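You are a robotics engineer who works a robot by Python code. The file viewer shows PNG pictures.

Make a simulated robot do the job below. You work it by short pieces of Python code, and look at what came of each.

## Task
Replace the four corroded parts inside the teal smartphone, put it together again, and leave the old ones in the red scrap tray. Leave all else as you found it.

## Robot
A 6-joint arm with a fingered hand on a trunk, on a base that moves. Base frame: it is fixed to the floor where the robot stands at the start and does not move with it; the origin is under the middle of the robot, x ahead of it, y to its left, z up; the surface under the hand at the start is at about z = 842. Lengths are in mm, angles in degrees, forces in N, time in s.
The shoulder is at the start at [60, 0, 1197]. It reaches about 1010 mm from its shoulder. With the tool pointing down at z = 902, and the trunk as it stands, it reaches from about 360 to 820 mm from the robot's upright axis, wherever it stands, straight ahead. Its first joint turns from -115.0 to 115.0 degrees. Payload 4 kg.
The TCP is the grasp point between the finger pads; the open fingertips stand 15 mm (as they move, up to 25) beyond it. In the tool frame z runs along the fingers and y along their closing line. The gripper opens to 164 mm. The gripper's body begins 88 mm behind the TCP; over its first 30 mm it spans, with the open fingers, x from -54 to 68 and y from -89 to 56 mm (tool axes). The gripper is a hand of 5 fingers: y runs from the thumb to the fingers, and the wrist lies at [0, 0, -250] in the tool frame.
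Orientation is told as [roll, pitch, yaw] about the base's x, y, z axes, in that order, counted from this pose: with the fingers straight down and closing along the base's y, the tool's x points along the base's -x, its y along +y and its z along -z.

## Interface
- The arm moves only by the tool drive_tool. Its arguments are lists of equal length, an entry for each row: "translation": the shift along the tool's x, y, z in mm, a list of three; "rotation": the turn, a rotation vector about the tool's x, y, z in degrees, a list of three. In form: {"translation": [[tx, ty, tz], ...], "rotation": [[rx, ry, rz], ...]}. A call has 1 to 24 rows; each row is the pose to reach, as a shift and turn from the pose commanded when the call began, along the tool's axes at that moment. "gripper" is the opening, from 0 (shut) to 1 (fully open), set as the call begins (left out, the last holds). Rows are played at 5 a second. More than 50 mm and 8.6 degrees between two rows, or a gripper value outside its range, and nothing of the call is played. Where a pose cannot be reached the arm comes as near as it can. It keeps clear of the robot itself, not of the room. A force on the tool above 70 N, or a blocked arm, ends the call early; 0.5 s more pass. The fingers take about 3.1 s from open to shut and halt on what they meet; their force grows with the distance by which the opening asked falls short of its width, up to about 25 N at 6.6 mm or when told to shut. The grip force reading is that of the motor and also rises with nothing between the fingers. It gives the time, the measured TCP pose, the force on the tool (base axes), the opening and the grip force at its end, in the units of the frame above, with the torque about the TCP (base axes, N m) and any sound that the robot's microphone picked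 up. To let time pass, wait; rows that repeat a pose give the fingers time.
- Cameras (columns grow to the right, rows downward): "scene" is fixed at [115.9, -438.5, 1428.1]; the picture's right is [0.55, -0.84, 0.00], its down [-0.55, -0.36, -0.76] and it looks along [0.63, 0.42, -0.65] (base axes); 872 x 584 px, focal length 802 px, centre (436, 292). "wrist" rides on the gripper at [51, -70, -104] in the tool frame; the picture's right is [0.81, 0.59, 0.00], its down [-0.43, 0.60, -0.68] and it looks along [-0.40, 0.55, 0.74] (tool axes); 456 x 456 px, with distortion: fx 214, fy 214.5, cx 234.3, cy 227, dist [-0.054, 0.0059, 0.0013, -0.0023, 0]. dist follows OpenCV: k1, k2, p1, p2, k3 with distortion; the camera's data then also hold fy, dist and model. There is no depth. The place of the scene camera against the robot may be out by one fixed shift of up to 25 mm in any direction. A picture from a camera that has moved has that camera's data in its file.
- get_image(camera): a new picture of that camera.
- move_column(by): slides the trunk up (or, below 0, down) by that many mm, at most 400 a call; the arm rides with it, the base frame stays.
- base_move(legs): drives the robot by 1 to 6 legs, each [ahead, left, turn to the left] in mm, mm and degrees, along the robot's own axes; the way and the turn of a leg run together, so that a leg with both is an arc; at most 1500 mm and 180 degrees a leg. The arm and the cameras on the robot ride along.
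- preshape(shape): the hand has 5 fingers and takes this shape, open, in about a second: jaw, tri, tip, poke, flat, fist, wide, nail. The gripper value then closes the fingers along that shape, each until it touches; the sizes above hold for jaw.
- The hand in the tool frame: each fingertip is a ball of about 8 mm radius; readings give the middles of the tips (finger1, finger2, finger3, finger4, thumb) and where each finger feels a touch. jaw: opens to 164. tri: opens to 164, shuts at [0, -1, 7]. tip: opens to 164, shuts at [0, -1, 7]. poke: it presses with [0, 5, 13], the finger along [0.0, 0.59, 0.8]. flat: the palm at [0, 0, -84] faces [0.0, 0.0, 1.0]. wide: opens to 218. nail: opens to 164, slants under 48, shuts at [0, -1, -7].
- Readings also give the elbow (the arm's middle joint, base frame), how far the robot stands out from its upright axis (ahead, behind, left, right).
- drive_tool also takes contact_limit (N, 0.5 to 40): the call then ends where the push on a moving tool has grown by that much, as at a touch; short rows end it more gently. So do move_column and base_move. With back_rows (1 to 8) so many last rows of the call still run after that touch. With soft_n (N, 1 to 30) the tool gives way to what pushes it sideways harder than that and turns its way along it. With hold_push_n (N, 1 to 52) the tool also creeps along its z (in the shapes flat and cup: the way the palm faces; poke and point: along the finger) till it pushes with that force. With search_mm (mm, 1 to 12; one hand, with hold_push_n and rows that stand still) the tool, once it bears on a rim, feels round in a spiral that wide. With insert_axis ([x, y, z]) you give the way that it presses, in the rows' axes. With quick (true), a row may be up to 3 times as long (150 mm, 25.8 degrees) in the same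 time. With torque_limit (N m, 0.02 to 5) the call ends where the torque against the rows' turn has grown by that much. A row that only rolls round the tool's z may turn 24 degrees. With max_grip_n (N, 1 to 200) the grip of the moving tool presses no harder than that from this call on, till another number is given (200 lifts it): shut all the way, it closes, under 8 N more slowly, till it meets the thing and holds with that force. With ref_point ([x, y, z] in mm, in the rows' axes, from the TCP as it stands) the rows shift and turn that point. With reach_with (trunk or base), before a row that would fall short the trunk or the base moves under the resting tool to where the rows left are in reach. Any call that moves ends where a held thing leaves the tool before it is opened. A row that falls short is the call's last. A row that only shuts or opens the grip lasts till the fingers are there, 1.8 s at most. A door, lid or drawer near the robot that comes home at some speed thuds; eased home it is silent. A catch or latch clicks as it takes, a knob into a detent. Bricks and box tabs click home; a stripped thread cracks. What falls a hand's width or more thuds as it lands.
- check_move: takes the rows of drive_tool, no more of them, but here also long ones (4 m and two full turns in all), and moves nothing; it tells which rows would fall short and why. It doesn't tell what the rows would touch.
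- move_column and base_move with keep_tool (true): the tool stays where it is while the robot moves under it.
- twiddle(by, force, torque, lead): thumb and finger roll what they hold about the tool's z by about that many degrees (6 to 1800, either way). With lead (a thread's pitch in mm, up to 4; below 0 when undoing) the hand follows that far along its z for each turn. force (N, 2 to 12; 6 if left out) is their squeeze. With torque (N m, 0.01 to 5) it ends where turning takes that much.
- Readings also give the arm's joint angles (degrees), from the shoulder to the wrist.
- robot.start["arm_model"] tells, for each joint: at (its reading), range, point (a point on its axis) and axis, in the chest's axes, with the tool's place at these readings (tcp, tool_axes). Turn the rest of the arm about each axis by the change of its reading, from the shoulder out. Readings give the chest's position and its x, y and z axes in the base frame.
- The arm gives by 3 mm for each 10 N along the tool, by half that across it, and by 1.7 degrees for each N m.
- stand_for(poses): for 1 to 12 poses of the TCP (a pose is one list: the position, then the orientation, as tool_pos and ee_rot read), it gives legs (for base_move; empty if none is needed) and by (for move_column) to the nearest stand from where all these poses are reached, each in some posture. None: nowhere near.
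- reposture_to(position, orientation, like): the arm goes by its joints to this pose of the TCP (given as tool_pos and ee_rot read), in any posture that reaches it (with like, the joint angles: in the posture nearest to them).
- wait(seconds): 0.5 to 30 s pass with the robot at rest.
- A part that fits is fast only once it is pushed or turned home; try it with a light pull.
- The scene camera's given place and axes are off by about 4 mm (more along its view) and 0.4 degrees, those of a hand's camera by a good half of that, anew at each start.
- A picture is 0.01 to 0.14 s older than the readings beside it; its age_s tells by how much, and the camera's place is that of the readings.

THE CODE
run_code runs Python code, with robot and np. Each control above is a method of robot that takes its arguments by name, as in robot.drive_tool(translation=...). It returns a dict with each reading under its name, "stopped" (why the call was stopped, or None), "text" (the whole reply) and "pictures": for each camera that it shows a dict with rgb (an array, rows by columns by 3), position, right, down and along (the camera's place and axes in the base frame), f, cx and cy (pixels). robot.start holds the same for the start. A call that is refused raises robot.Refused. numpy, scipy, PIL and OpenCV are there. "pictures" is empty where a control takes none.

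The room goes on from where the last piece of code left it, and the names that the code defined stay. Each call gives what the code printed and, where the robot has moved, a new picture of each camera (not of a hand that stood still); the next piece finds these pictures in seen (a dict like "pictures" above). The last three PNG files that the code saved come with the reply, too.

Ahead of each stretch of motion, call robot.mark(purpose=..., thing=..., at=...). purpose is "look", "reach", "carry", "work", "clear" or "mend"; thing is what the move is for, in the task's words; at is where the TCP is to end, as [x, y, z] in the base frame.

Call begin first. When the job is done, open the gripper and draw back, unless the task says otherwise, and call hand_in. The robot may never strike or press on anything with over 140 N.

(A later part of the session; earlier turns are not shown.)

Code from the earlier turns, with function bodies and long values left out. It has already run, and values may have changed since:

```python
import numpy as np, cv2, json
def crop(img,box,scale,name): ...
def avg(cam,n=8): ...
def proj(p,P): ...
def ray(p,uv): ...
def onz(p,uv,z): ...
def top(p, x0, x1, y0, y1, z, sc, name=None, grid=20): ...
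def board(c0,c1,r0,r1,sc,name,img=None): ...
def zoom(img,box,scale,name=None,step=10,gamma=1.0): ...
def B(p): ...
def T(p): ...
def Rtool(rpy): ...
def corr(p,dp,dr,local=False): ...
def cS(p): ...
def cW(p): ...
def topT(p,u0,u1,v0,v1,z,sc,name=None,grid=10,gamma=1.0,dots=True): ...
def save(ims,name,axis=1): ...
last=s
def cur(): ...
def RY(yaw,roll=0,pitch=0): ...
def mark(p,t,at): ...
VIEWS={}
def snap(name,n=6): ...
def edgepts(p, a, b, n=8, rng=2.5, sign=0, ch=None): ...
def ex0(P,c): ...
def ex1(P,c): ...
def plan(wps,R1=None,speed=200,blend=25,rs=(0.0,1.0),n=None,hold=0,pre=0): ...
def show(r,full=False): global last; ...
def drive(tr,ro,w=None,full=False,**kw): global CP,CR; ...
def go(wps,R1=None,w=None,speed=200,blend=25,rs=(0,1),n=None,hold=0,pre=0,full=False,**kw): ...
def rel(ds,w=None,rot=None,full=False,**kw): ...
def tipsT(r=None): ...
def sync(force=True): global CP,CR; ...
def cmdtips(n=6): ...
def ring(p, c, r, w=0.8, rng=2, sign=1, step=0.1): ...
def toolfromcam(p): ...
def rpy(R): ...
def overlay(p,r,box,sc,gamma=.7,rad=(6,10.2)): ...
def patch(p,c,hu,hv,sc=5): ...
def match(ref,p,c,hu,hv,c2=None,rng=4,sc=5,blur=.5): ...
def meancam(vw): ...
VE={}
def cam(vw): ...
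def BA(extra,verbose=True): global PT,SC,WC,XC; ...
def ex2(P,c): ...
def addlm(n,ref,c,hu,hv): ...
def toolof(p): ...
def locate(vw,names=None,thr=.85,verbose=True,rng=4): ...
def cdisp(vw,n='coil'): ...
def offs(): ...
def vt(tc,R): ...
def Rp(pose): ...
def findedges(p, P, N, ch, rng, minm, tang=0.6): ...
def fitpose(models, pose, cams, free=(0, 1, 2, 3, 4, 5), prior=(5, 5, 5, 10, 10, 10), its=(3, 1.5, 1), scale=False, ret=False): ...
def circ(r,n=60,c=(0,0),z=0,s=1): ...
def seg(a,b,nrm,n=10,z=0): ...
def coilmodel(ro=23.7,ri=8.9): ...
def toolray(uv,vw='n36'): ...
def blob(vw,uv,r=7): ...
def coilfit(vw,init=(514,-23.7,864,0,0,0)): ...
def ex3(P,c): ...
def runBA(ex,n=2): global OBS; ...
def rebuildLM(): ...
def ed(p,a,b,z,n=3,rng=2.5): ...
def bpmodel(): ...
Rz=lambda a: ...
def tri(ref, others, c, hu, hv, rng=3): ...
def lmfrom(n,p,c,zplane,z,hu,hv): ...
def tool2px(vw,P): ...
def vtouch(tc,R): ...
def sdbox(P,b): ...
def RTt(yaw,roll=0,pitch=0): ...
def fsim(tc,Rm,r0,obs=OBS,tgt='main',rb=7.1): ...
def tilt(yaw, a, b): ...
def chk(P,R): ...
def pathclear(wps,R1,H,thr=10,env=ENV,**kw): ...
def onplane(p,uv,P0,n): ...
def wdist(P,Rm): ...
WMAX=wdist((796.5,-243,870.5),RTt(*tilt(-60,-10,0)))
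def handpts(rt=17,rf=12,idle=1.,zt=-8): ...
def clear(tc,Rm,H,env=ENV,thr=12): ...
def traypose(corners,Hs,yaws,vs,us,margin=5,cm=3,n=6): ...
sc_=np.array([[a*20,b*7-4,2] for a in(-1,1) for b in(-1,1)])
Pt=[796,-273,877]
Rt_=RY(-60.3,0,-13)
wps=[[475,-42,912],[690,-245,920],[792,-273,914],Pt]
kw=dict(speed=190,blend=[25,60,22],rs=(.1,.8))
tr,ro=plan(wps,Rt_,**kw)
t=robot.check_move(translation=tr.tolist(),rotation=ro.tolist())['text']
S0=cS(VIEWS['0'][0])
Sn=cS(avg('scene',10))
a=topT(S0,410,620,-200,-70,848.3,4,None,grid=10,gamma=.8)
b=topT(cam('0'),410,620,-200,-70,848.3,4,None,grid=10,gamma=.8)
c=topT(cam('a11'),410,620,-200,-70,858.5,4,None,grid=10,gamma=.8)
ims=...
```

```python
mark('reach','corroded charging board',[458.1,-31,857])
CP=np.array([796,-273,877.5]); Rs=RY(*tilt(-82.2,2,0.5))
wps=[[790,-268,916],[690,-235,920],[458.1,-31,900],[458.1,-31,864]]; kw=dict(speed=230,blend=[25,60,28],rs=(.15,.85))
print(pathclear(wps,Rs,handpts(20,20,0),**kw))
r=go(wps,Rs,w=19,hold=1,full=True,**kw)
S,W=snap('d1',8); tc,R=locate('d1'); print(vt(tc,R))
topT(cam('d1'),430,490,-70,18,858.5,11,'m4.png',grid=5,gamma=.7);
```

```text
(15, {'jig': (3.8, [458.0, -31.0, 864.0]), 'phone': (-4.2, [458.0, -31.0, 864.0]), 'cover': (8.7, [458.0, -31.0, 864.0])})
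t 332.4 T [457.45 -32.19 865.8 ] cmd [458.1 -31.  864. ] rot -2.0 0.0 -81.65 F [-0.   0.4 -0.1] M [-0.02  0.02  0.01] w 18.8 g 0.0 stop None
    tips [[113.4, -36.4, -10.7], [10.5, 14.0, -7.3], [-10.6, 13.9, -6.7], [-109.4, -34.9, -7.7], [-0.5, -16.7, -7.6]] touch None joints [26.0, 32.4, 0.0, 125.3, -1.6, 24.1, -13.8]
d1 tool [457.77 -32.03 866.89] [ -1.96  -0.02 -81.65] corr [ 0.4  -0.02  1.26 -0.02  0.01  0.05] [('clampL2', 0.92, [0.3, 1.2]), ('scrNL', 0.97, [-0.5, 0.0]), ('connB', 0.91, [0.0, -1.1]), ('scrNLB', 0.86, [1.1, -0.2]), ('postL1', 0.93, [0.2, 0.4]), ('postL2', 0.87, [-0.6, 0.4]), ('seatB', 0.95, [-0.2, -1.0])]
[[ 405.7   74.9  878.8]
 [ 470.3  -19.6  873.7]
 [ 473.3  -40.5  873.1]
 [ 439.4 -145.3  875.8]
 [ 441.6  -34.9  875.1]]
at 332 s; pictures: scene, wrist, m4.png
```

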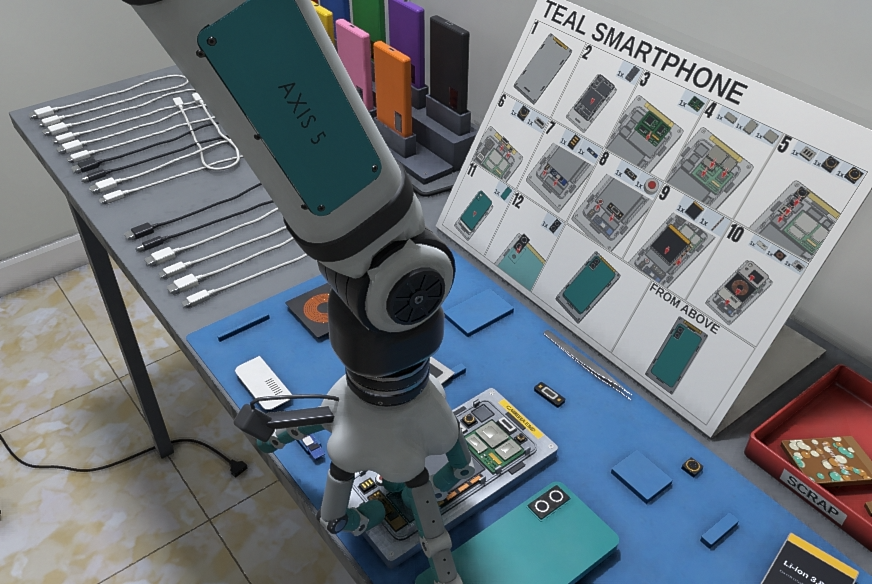

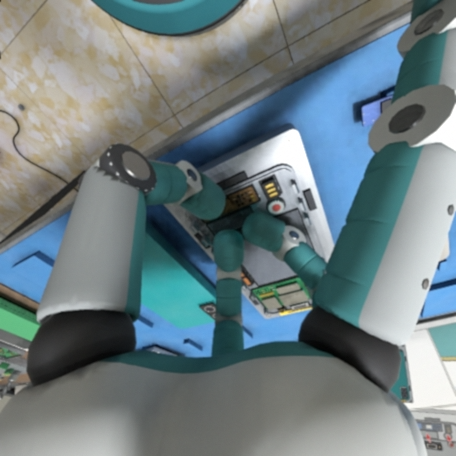

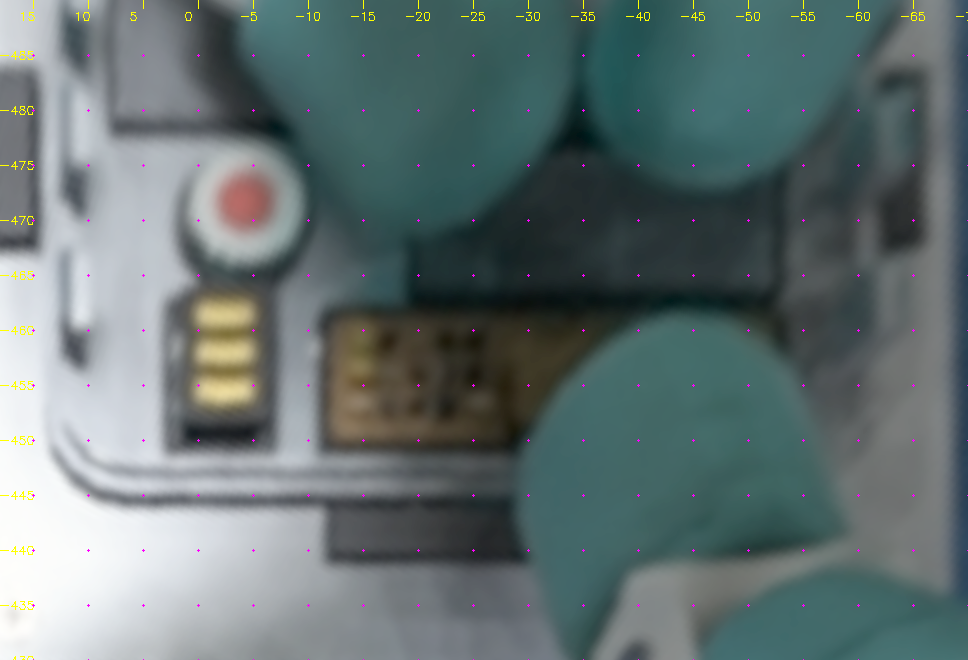

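```python
Pd1=cam('d1')
r=rel([[.3,.3,-2],[.6,.6,-4],[.6,.6,-5.2],[.6,.6,-6],[.6,.6,-6.8],[.6,.6,-7.6],[.6,.6,-8.4],[.6,.6,-9.2],[.6,.6,-10]],contact_limit=6,full=True)
S,W=snap('d2',6); tc,R=locate('d2'); print(vt(tc,R),vtouch(tc,R),offs())
```

```text
t 334.8 T [458.91 -29.68 859.3 ] cmd [459.15 -29.82 858.76] rot -2.0 0.0 -81.65 F [-1.6  0.9  1.8] M [ 0.02 -0.02  0.01] w 19.0 g 0.0 stop stopped in row 9: the force on the tool changed by as much as was asked; the commanded pose now lies on the row's line, as far along as the tool got
    {'stopped in row 9': "the force on the tool changed by as much as was asked; the commanded pose now lies on the row's line, as far along as the tool got"}
    touch [None, [471.6, -17.6, 858.3], [476.6, -36.6, 858.5], None, None]
    tips [[113.4, -36.4, -10.7], [9.9, 13.7, -7.8], [-9.7, 13.3, -8.1], [-109.4, -34.9, -7.7], [0.4, -18.7, -7.0]] touch [None, [10.1, 14.3, 0.5], [-9.4, 16.5, 0.2], None, None] joints [25.8, 33.5, 0.0, 124.9, -1.6, 23.4, -13.6]
d2 tool [459.32 -30.58 858.97] [ -2.03  -0.17 -81.72] corr [ 1.14 -0.74  0.05  0.03 -0.03  0.04] [('clampL2', 0.92, [0.6, 2.2]), ('scrNL', 0.96, [-1.1, 0.1]), ('sh2', 0.94, [-0.1, -1.1]), ('connB', 0.89, [-0.3, -0.5]), ('scrNLB', 0.89, [0.7, -0.1]), ('postL1', 0.92, [0.2, 1.2]), ('seatB', 0.88, [-0.2, -0.1])]
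[[ 407.4   76.5  870.6]
 [ 471.7  -18.8  866.3]
 [ 474.1  -38.2  866.6]
 [ 440.8 -143.8  868.2]
 [ 441.   -32.8  866.6]] [None, [472.0, -18.5, 857.9], [477.0, -37.5, 858.2], None, None] [None, [0.2, 0.6, 8.3], [0.3, 3.2, 8.3], None, None]
at 335 s; pictures: scene, wrist
```

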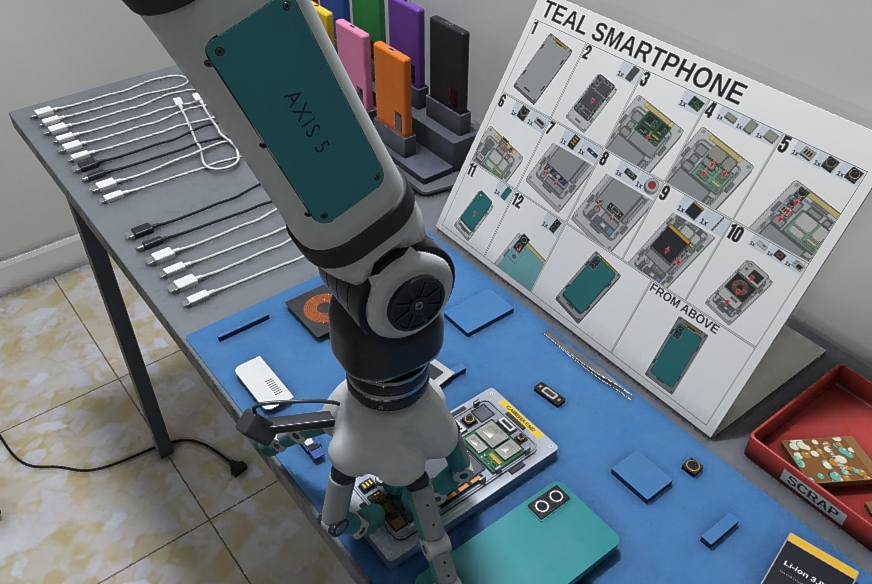

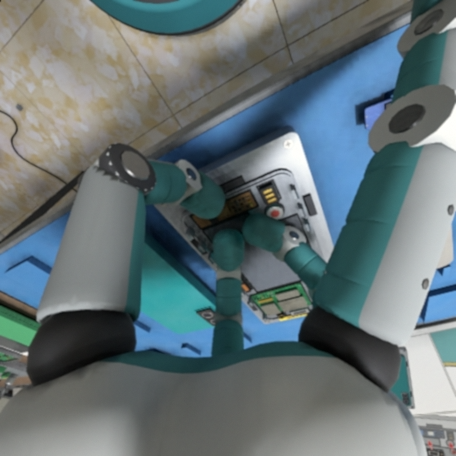

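```python
mark('work','corroded charging board',[458.5,-30.6,857.5])
r=rel([[-.2,0,-.7],[-.4,0,-1.4]]+[[-.4,0,-1.8]]*4,rot=[[0,-.5,0],[0,-1,0]]+[[0,-1,0]]*4,w=0,max_grip_n=6,full=True)
S,W=snap('d3',4); tc,R=locate('d3',verbose=False); print(tc,vt(tc,R),vtouch(tc,R),offs())
zoom(W['rgb'],(170,140,320,270),6,'m5.png',step=10,gamma=.7);
```

```text
t 336.5 T [455.85 -30.94 858.1 ] cmd [458.75 -29.82 856.96] rot -1.0 -0.5 -81.85 F [-3.2 -0.6  4.3] M [-0.35  0.08 -0.02] w 11.8 g 5.4 stop None
    {'mean force': [-2.14, -0.34, 5.3]}
    touch [None, [460.6, -24.1, 861.5], None, [437.5, -140.5, 858.7], [449.0, -33.4, 859.3]]
    tips [[94.9, -30.6, 2.1], [7.5, 9.7, -7.9], [-7.1, 9.7, -9.0], [-106.3, -34.9, -5.0], [-0.1, -13.1, -7.7]] touch [None, [6.1, 5.6, -3.6], None, [-105.8, -33.7, 0.9], [-1.5, -7.2, -1.1]] joints [25.7, 33.3, 0.0, 125.9, -2.2, 21.7, -12.8]
[457.30268704 -31.05289977 857.22197564] [[ 413.5   58.5  854.8]
 [ 466.   -22.2  864.9]
 [ 468.1  -36.6  866.1]
 [ 437.9 -141.1  863.9]
 [ 444.5  -32.9  865.2]] [None, [462.0, -24.2, 860.7], None, [438.9, -140.6, 858.0], [450.4, -33.5, 858.5]] [None, [-1.4, -4.1, 4.3], None, [0.5, 1.2, 5.9], [-1.4, 5.9, 6.6]]
at 336 s; pictures: scene, wrist, m5.png
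```

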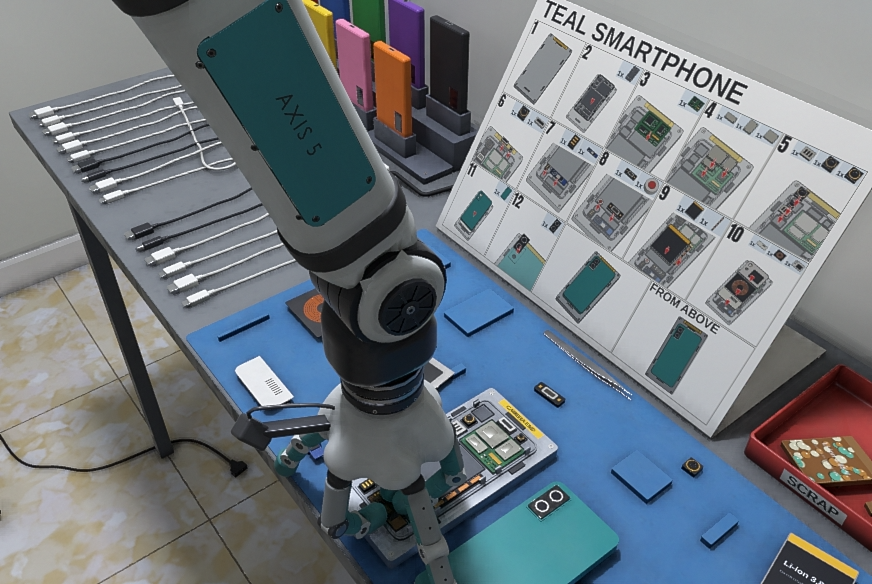

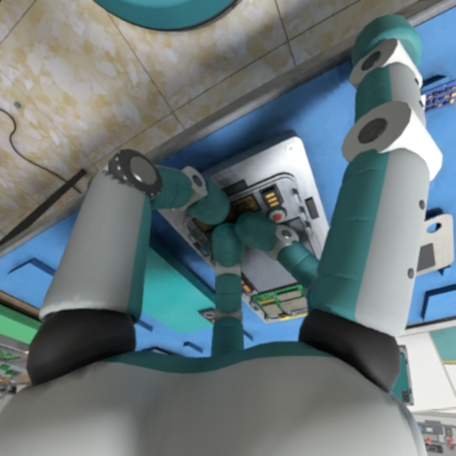

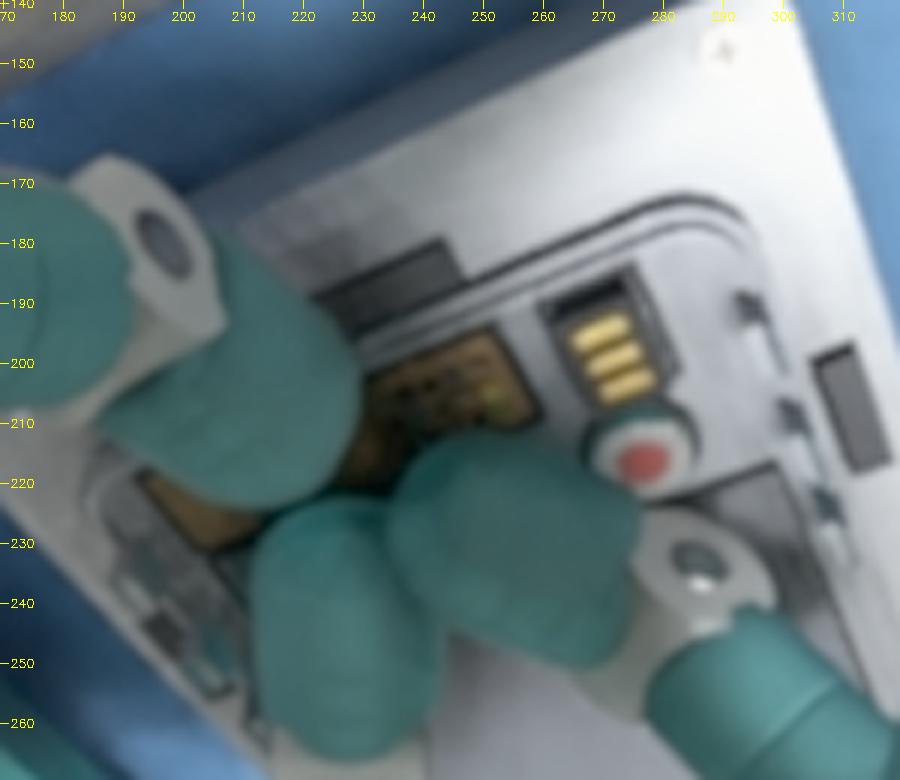

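```python
r=rel([[-.5,0,.1],[-.8,0,.2],[-.8,0,.2],[-.8,0,.2]],w=0,max_grip_n=9,full=True)
S,W=snap('d4',4); tc,R=locate('d4',verbose=False); print(tc,vt(tc,R),vtouch(tc,R),offs())
if r['stopped'] is None and r['touch'][4] is not None and (r['touch'][1] is not None or r['touch'][2] is not None):
    r=rel([[0,0,z] for z in (.7,1.4,2,2.6,3.2,3.9,4.7,5.7,7,8.5,10.5,13)],full=True)
    S,W=snap('d5',4); tc,R=locate('d5',verbose=False); print(tc,vt(tc,R),vtouch(tc,R),offs())
    zoom(W['rgb'],(170,140,320,270),6,'m5.png',step=10,gamma=.7);
```

```text
t 337.4 T [455.85 -30.94 858.5 ] cmd [457.95 -29.82 857.16] rot -1.0 -0.5 -81.85 F [-2.5 -0.7  3.6] M [-0.28  0.03  0.  ] w 10.6 g 8.6 stop None
    {'mean force': [-2.54, -0.08, 3.62]}
    touch [None, [460.0, -25.4, 861.4], [461.6, -33.8, 862.6], [436.9, -140.6, 857.8], [448.5, -33.7, 859.4]]
    tips [[89.6, -29.1, 4.6], [7.5, 9.7, -7.9], [-7.1, 9.7, -9.0], [-106.3, -34.9, -5.0], [-0.1, -13.1, -7.7]] touch [None, [4.9, 4.8, -3.0], [-3.7, 5.2, -4.2], [-105.8, -34.3, 2.2], [-1.7, -7.7, -0.8]] joints [25.7, 33.2, 0.0, 125.9, -2.3, 21.8, -12.8]
[457.23368715 -31.0519867  857.69621485] [[ 415.6   53.4  852.8]
 [ 465.9  -22.2  865.3]
 [ 468.   -36.6  866.6]
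 [ 437.9 -141.2  864.5]
 [ 444.4  -32.9  865.7]] [None, [461.3, -25.5, 860.5], [463.0, -33.9, 861.8], [438.3, -140.7, 857.2], [449.9, -33.8, 858.7]] [None, [-2.6, -4.9, 4.9], [3.4, -4.5, 4.8], [0.5, 0.6, 7.2], [-1.6, 5.4, 6.9]]
t 340.1 T [457.18 -30.17 868.5 ] cmd [457.95 -29.82 870.16] rot -0.8 -0.3 -81.65 F [-0.5  0.6 -0.5] M [-0.01  0.01 -0.01] w 9.9 g 9.0 stop None
    {'heard': 'pop'}
    touch [None, None, [462.3, -33.5, 871.9], None, [449.0, -34.8, 869.2]]
    tips [[89.6, -29.1, 4.6], [7.5, 9.7, -7.9], [-6.4, 9.0, -8.7], [-94.0, -31.7, 3.1], [-0.1, -13.1, -7.7]] touch [None, None, [-4.0, 4.5, -3.4], None, [-3.4, -8.8, -0.6]] joints [25.9, 31.3, 0.0, 126.5, -1.0, 23.0, -14.2]
[457.78284005 -30.1905413  869.46460091] [[ 416.1   54.3  865.1]
 [ 466.4  -21.3  877.2]
 [ 467.7  -35.2  878. ]
 [ 439.8 -127.8  867.1]
 [ 445.   -32.1  877.4]] [None, None, [462.9, -33.5, 872.8], None, [449.6, -34.8, 870.2]] [None, None, [2.4, -4.5, 5.3], None, [-3.3, 4.3, 7.1]]
at 340 s; pictures: scene, wrist, m5.png
```

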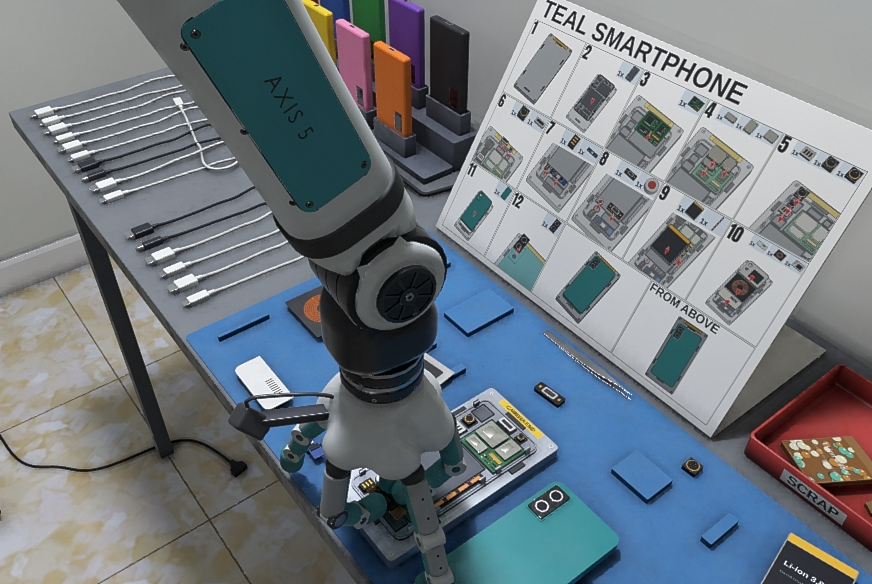

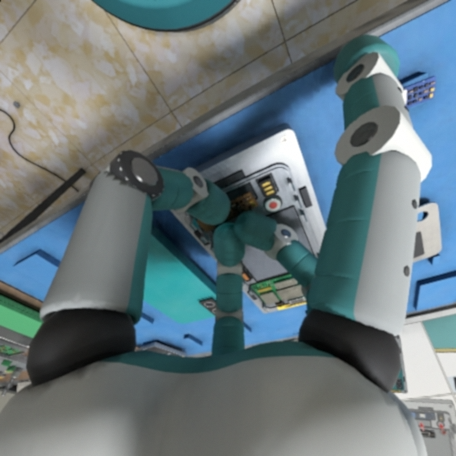

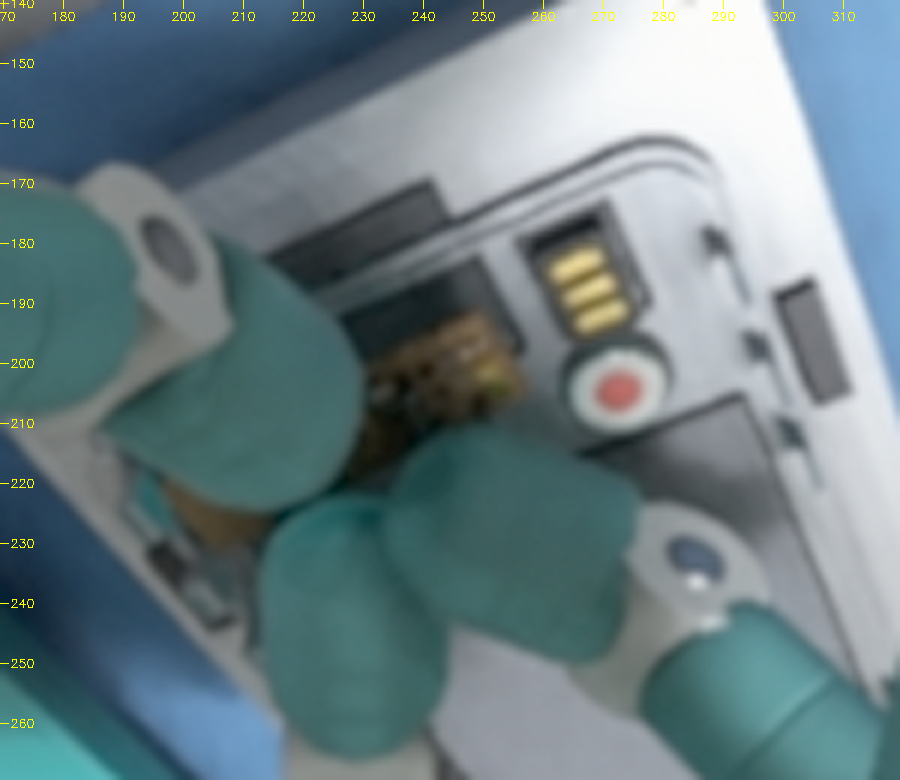

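```python
CP=np.array([457.7,-30.1,869.6])
Pt=[808,-272,878]; Rt_=RY(-60.3,0,-14)
print(clear(Pt,RTt(-60,0,-14),handpts(13,11,1)),clear(Pt,RTt(-60,0,-14),handpts(20,20,0)))
wps=[[461,-33,912],[690,-245,920],[804,-272,915],Pt]; kw=dict(speed=190,blend=[25,60,22],rs=(.1,.8))
print(pathclear(wps,Rt_,handpts(13,11,1),**kw))
tr,ro=plan(wps,Rt_,**kw); t=robot.check_move(translation=tr.tolist(),rotation=ro.tolist())['text']; print(t[:200])
if t.startswith('every'):
    mark('carry','corroded charging board',Pt)
    r=go(wps,Rt_,full=True,**kw)
    if r['stopped'] is None:
        S,W=snap('t4',8); Sopen6=S
        mark('clear','corroded charging board',Pt)
        r=rel([[0,0,0],[0,0,0],[0,0,1]],w=21,max_grip_n=200,full=True)
        ims=[topT(Sopen6,440,485,-68,18,857.4,11,None,grid=5,gamma=.7),topT(cam('d5'),440,485,-68,18,857.4,11,None,grid=5,gamma=.7)]
        save(ims,'m7.png',0)
```

```text
{'mat': 8.5, 'table': 5.6, 'wN': 0.5, 'dark': 4.3} {'dark': 9.6}
(19, {'cover': (0.4, [458.0, -30.0, 873.0]), 'phone': (5.1, [458.0, -30.0, 873.0]), 'wN': (0.1, [808.0, -272.0, 878.0]), 'table': (5.6, [808.0, -272.0, 878.0]), 'dark': (4.2, [808.0, -272.0, 878.0]), 'mat': (8.7, [808.0, -272.0, 878.0])})
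every row is in reach
fingertips at the last pose, as now bent (base frame): [[634.0, -438.0, 855.0], [683.0, -509.0, 886.0], [684.0, -522.0, 888.0], [664.0, -617.0, 878.0], [662.0, -520.0, 881.0]]
t 344.8 T [ 810.01 -270.41  876.1 ] cmd [ 810.11 -270.38  876.37] rot 12.7 -6.5 -60.85 F [-0.7 -0.2 -0.9] M [-0.02  0.02  0.01] w 0.0 g 3.7 stop stopped in row 19: the held thing left the tool; the commanded pose is now the measured one
    {'stopped in row 19': 'the held thing left the tool; the commanded pose is now the measured one'}
    tips [[110.7, -35.9, -10.4], [5.7, 4.4, -7.6], [-7.1, 7.7, -4.8], [-111.0, -35.8, -9.4], [-0.3, -6.6, -7.5]] touch None joints [41.9, 80.6, 0.0, 28.8, 7.1, 57.8, -55.9]
at 345 s; pictures: scene, wrist
```

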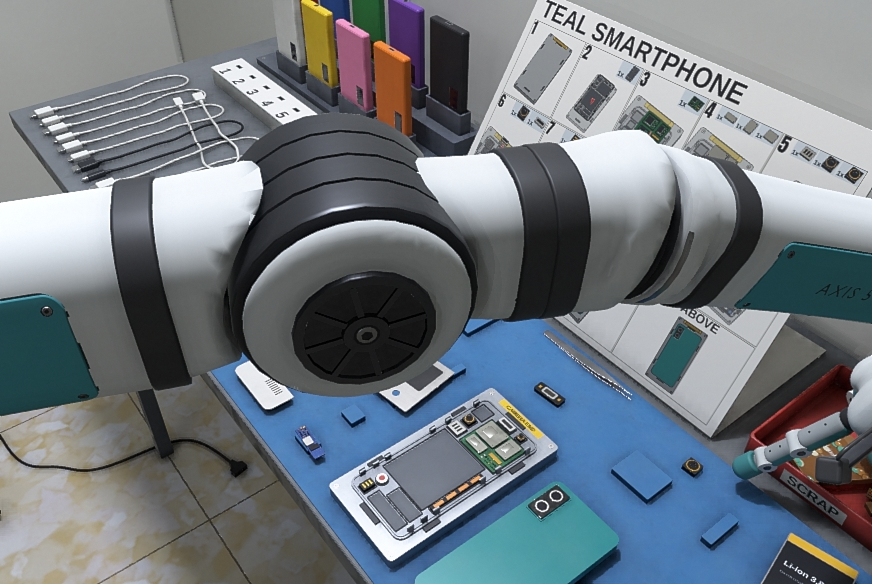

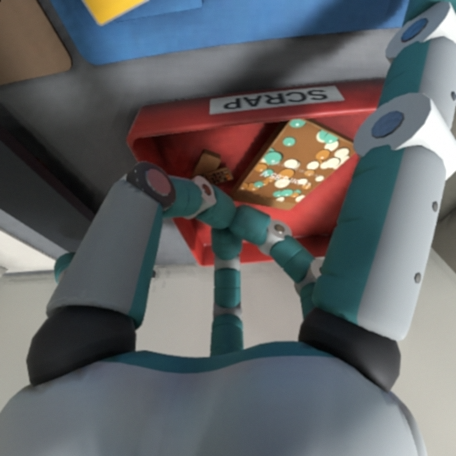

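```python
S,W=snap('t4',8); Sopen6=S
a=zoom(W['rgb'],(150,100,300,220),6,None,step=10,gamma=.6); b=zoom(S['rgb'],(722,390,872,510),6,None,step=10,gamma=.7)
save([a,b],'m5.png')
ims=[topT(Sopen6,440,485,-68,18,857.4,11,None,grid=5,gamma=.7),topT(cam('d5'),440,485,-68,18,857.4,11,None,grid=5,gamma=.7)]
save(ims,'m7.png',0)
```

```text
at 345 s; pictures: m5.png, m7.png
```

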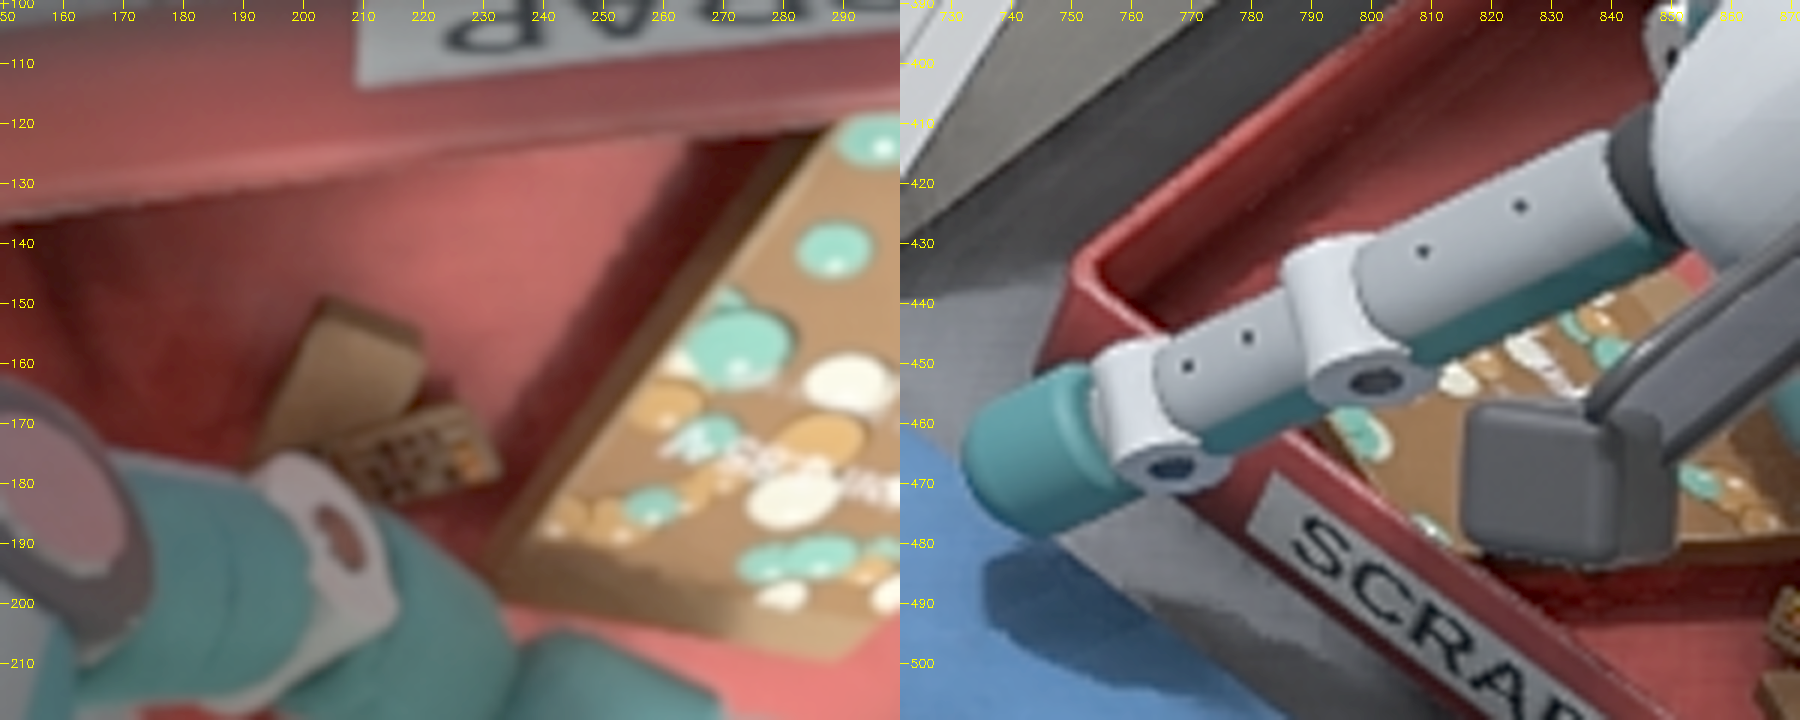

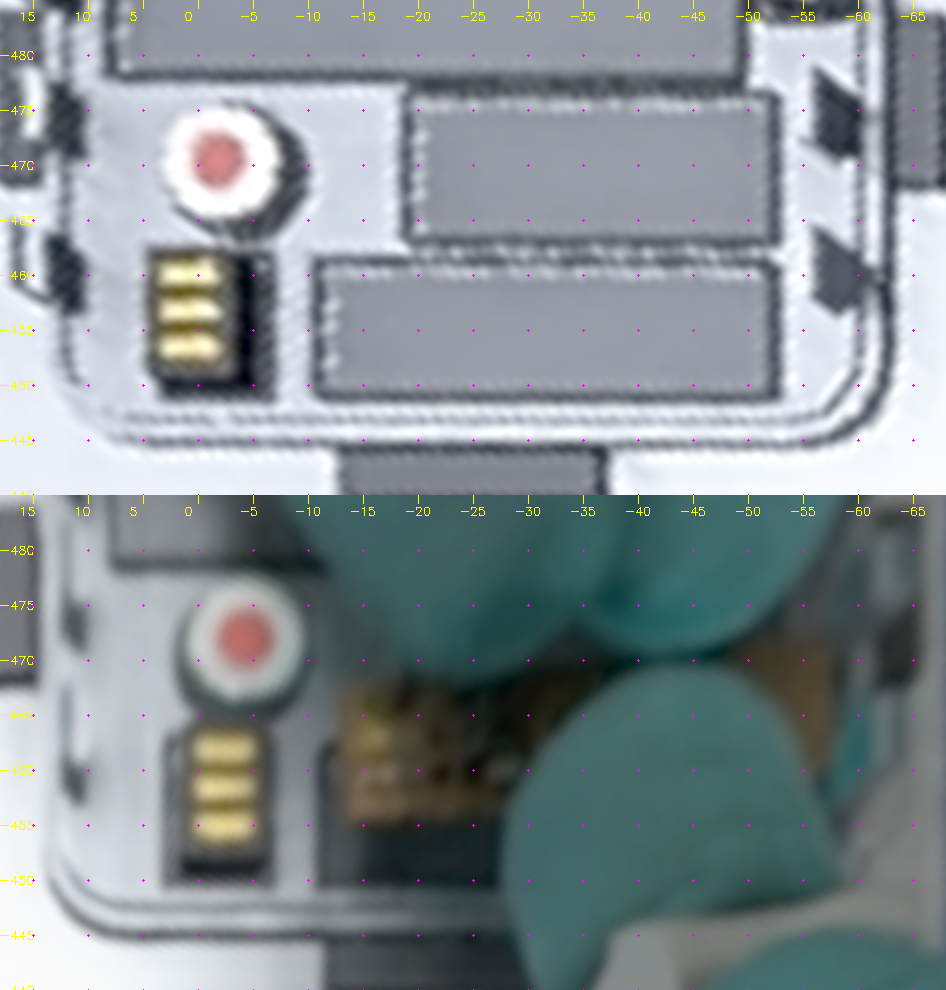

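```python
mark('reach','new charging board',[446.5,78,848.5])
CP=np.array([810,-270.4,876.4]); CR=Rtool(last['ee_rot']); Rs=RY(-92.2,0,0)
wps=[[804,-266,918],[690,-225,922],[446.5,78,900],[446.5,78,857]]; kw=dict(speed=250,blend=[25,60,30],rs=(.15,.85))
print(pathclear(wps,Rs,handpts(18,18,0),**kw))
r=go(wps,Rs,w=19,max_grip_n=200,hold=1,full=True,**kw)
S,W=snap('n1',8); VE['n1']=np.zeros(6); tc,R=toolof(cam('n1')); print(tc,rpy(R),vt(tc,R))
a=topT(cam('n1'),420,520,40,140,849.3,7,None,grid=10,gamma=.7); b=topT(Sopen6,420,520,40,140,849.3,7,None,grid=10,gamma=.7); save([a,b],'m4.png')
```

```text
(17, {})
t 348.8 T [445.24  80.34 857.  ] cmd [446.5  78.  857. ] rot 0.1 -0.3 -92.25 F [-0.3  0.6  0.8] M [0.01 0.03 0.  ] w 18.5 g 0.0 stop None
    tips [[110.2, -36.0, -9.4], [9.0, 13.8, -7.5], [-9.6, 14.0, -6.8], [-111.0, -36.1, -10.5], [0.6, -17.0, -8.4]] touch None joints [10.0, 32.3, 0.0, 128.4, -0.6, 19.2, 11.8]
[445.19250811  80.79872486 856.96700844] [  0.09  -0.18 -92.08] [[413.2 192.3 866. ]
 [459.3  89.3 864.5]
 [458.8  70.7 863.8]
 [405.1 -28.8 867.8]
 [428.2  82.  865.3]]
at 349 s; pictures: scene, wrist, m4.png
```

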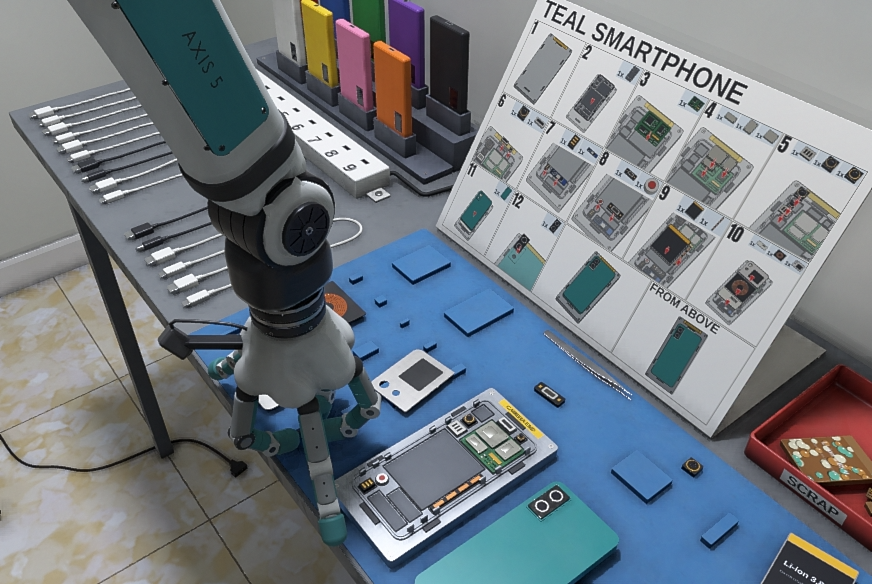

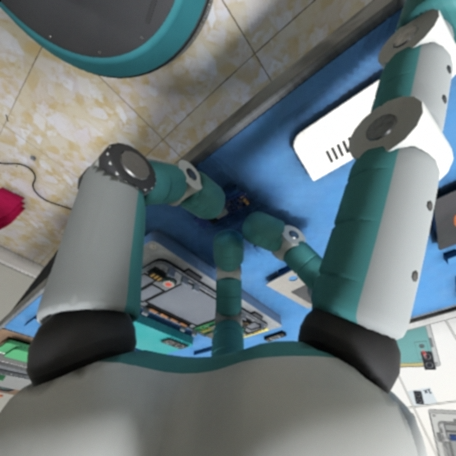

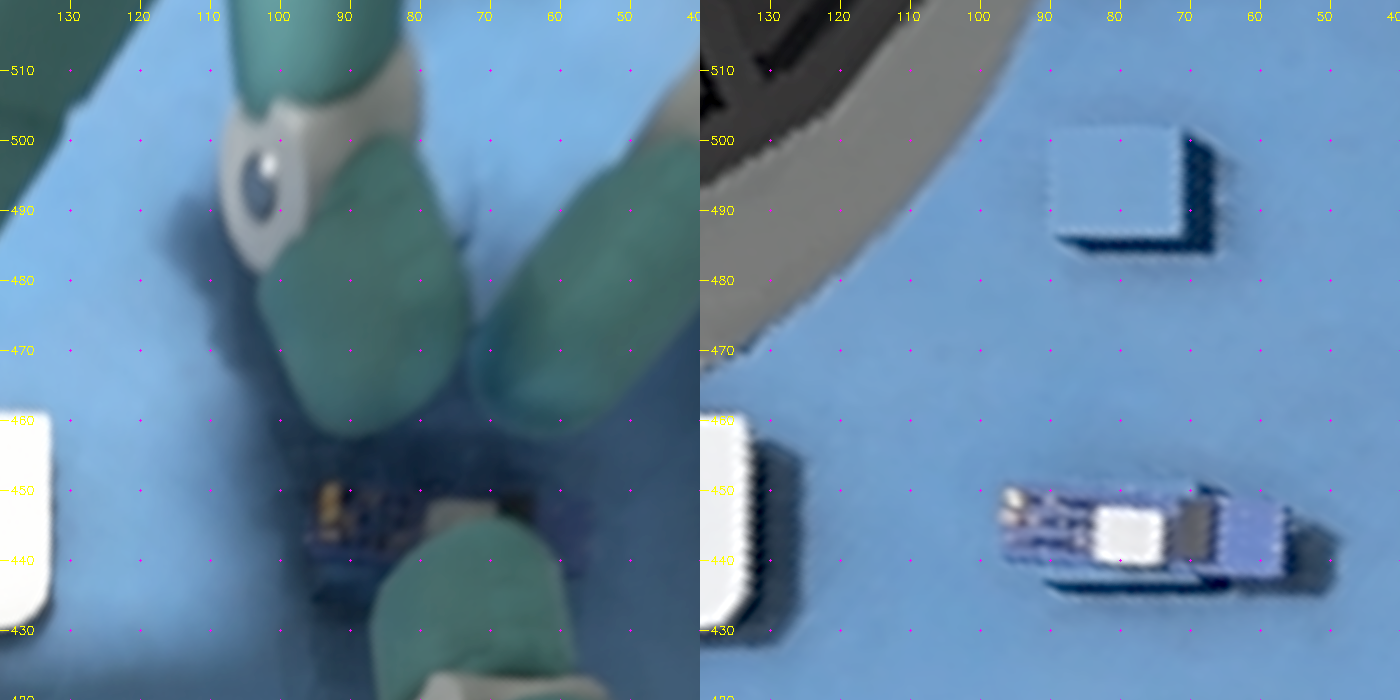

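```python
for n,c,hu,hv in [('bpA',(458,136,849.6),6,6),('bpB',(433,137,849.6),6,6),('bpG',(453,152,849.6),6,7)]: addlm(n,cam('b5') if False else Sopen6,c,hu,hv)
tc,R=locate('n1',thr=.8)
Pn1=cam('n1')
for n,c,hu,hv in [('bpA',(458,136,849.6),6,6),('bpB',(433,137,849.6),6,6),('bpG',(453,152,849.6),6,7),('jigNL',(434,18,854.6),8,8),('conn3',(455.3,-2,860.4),7,5),('vib3',(469.3,-4,860.7),6,6),('brkH',(535,90,849.6),9,9)]: addlm(n,Pn1,c,hu,hv)
d=np.array([447.3,78.2])-tc[:2]; print(d)
CP=np.array([447.3-.75*d[0],78.2-.75*d[1],tc[2]])
r=go([[447.3,78.2,853],[447.3,78.2,848.0]],RY(*tilt(-92.7,7,0)),speed=25,blend=3,rs=(0,.7),hold=1,full=True)
S,W=snap('n2',8); tc,R=locate('n2'); print(vt(tc,R))
topT(cam('n2'),425,470,45,115,849.3,12,'m4.png',grid=5,gamma=.5);
```

```text
n1 tool [444.98  80.81 856.86] [  0.07  -0.16 -92.11] corr [-0.15  0.05 -0.07  0.02 -0.01  0.02] [('flex1', 0.83, [-0.0, -0.1]), ('flex2', 0.86, [-0.0, 0.1]), ('bpA', 0.95, [0.2, -0.0]), ('bpB', 0.95, [-0.1, 0.1])]
[ 2.32122669 -2.60728834]
t 349.6 T [446.97  77.77 848.  ] cmd [447.3  78.2 848. ] rot -7.0 0.0 -92.65 F [0.  0.5 0.9] M [-0.02 -0.01  0.01] w 18.5 g 0.0 stop None
    tips [[110.2, -36.0, -9.4], [9.0, 13.8, -7.5], [-9.6, 14.0, -6.8], [-111.0, -36.1, -10.5], [0.6, -17.0, -8.4]] touch None joints [11.3, 36.4, 0.0, 122.4, 2.8, 28.0, 7.7]
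n2 tool [447.45  78.49 847.72] [ -6.96   0.06 -92.66] corr [ 0.47  0.2  -0.21  0.05 -0.    0.08] [('flex1', 0.87, [-0.1, -0.2]), ('flex2', 0.87, [-0.0, -0.1]), ('bpA', 1.0, [-0.1, -0.0]), ('bpB', 0.96, [0.2, 0.1]), ('conn3', 0.95, [0.1, 0.2]), ('vib3', 0.94, [-0.1, -0.1])]
[[418.  190.2 861.5]
 [462.5  86.8 853.5]
 [461.7  68.2 852.8]
 [407.8 -30.8 862.4]
 [431.6  79.8 858.1]]
at 350 s; pictures: scene, wrist, m4.png
```

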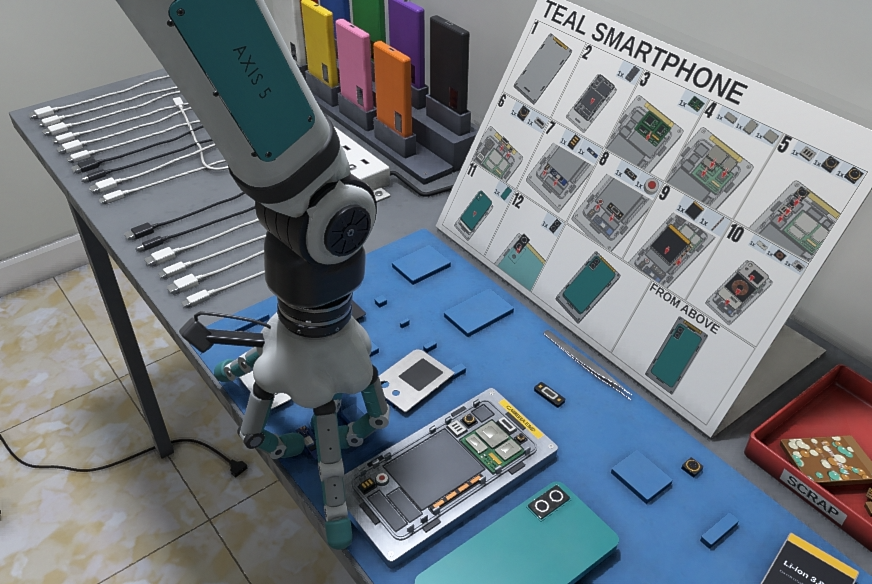

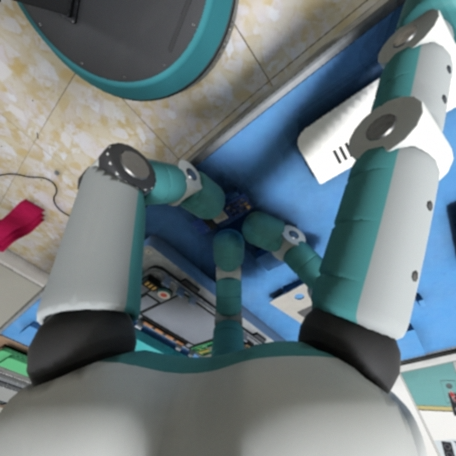

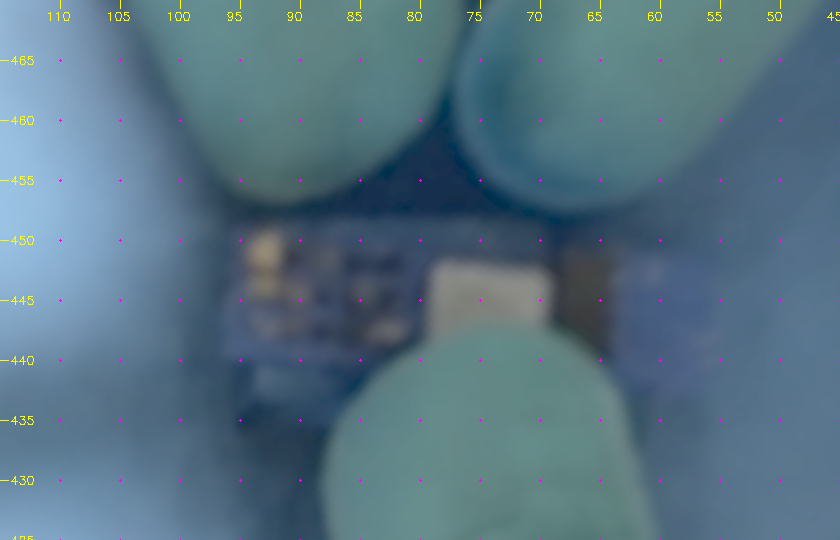

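```python
mark('work','new charging board',[447.3,77.3,848])
r=rel([[0,-.8,0],[0,-1.2,0]]+[[0,-1.2,0]]*3,w=0,max_grip_n=3.5,full=True)
S,W=snap('n3',4); tc,R=locate('n3',verbose=False); print(tc,vt(tc,R),vtouch(tc,R),offs())
a=topT(cam('n3'),425,470,45,115,849.3,12,None,grid=5,gamma=.5)
if r['stopped'] is None and r['width']>5:
    r=rel([[0,0,z] for z in (.4,.8,1.3,1.9,2.6,3.5,5,7,10)],full=True)
    S,W=snap('n4',6); tc,R=locate('n4',verbose=False); print(tc,vt(tc,R),vtouch(tc,R),offs())
    b=topT(cam('n4'),425,470,45,115,849.3+tc[2]-847.9,12,None,grid=5,gamma=.5); save([a,b],'m4.png',0)
    zoom(S['rgb'],(260,400,360,480),9,'m5.png',gamma=.6);
```

```text
t 351.5 T [446.76  77.16 847.9 ] cmd [447.3  77.  848. ] rot -7.0 0.0 -92.65 F [-2.7  1.6  0. ] M [ 0.    0.02 -0.01] w 12.5 g 3.0 stop None
    {'mean force': [-1.27, 2.55, 0.22]}
    touch [None, [451.5, 84.4, 847.9], [452.0, 68.5, 846.6], None, [436.0, 82.2, 849.5]]
    tips [[99.5, -32.3, -1.0], [8.4, 11.0, -6.3], [-7.3, 11.7, -6.6], [-104.4, -33.6, -3.8], [0.3, -16.3, -5.9]] touch [None, [7.5, 4.4, -0.5], [-8.4, 5.8, 0.6], None, [4.5, -11.1, -0.2]] joints [11.4, 36.5, 0.0, 122.4, 2.7, 28.0, 7.7]
[447.25142991  77.83973696 847.57572527] [[419.9 178.7 852.5]
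 [459.3  85.7 852.5]
 [459.3  70.  852.7]
 [409.6 -25.  855.4]
 [431.8  78.8 855.4]] [None, [452.0, 85.1, 847.5], [452.5, 69.2, 846.3], None, [436.5, 82.8, 849.1]] [None, [-0.9, -6.6, 5.8], [-1.1, -5.9, 7.2], None, [4.2, 5.2, 5.7]]
t 353.7 T [447.24  76.06 857.4 ] cmd [447.3  77.  858. ] rot -6.9 0.0 -92.55 F [-0.7  0.6 -0.7] M [-0.    0.01  0.  ] w 10.0 g 2.9 stop None
    touch [None, [452.6, 83.4, 858.7], [452.1, 70.0, 859.3], None, [439.9, 73.3, 859.4]]
    tips [[102.7, -33.0, -2.7], [8.3, 9.9, -7.6], [-6.7, 10.5, -7.8], [-100.7, -32.2, -1.4], [-0.1, -12.4, -8.2]] touch [None, [7.6, 4.8, -1.9], [-5.8, 4.9, -2.5], None, [-3.1, -7.4, -1.1]] joints [11.5, 34.9, 0.0, 122.8, 2.5, 29.1, 7.7]
[447.59253441  76.84874365 858.19053972] [[419.7 180.9 865. ]
 [458.7  84.7 864.6]
 [458.7  69.6 864.7]
 [411.4 -22.4 863.3]
 [436.3  77.2 867.8]] [None, [452.9, 84.2, 859.5], [452.5, 70.8, 860.1], None, [440.3, 74.1, 860.2]] [None, [-0.7, -5.1, 5.7], [0.9, -5.6, 5.3], None, [-3.0, 5.0, 7.1]]
at 354 s; pictures: scene, wrist, m4.png, m5.png
```

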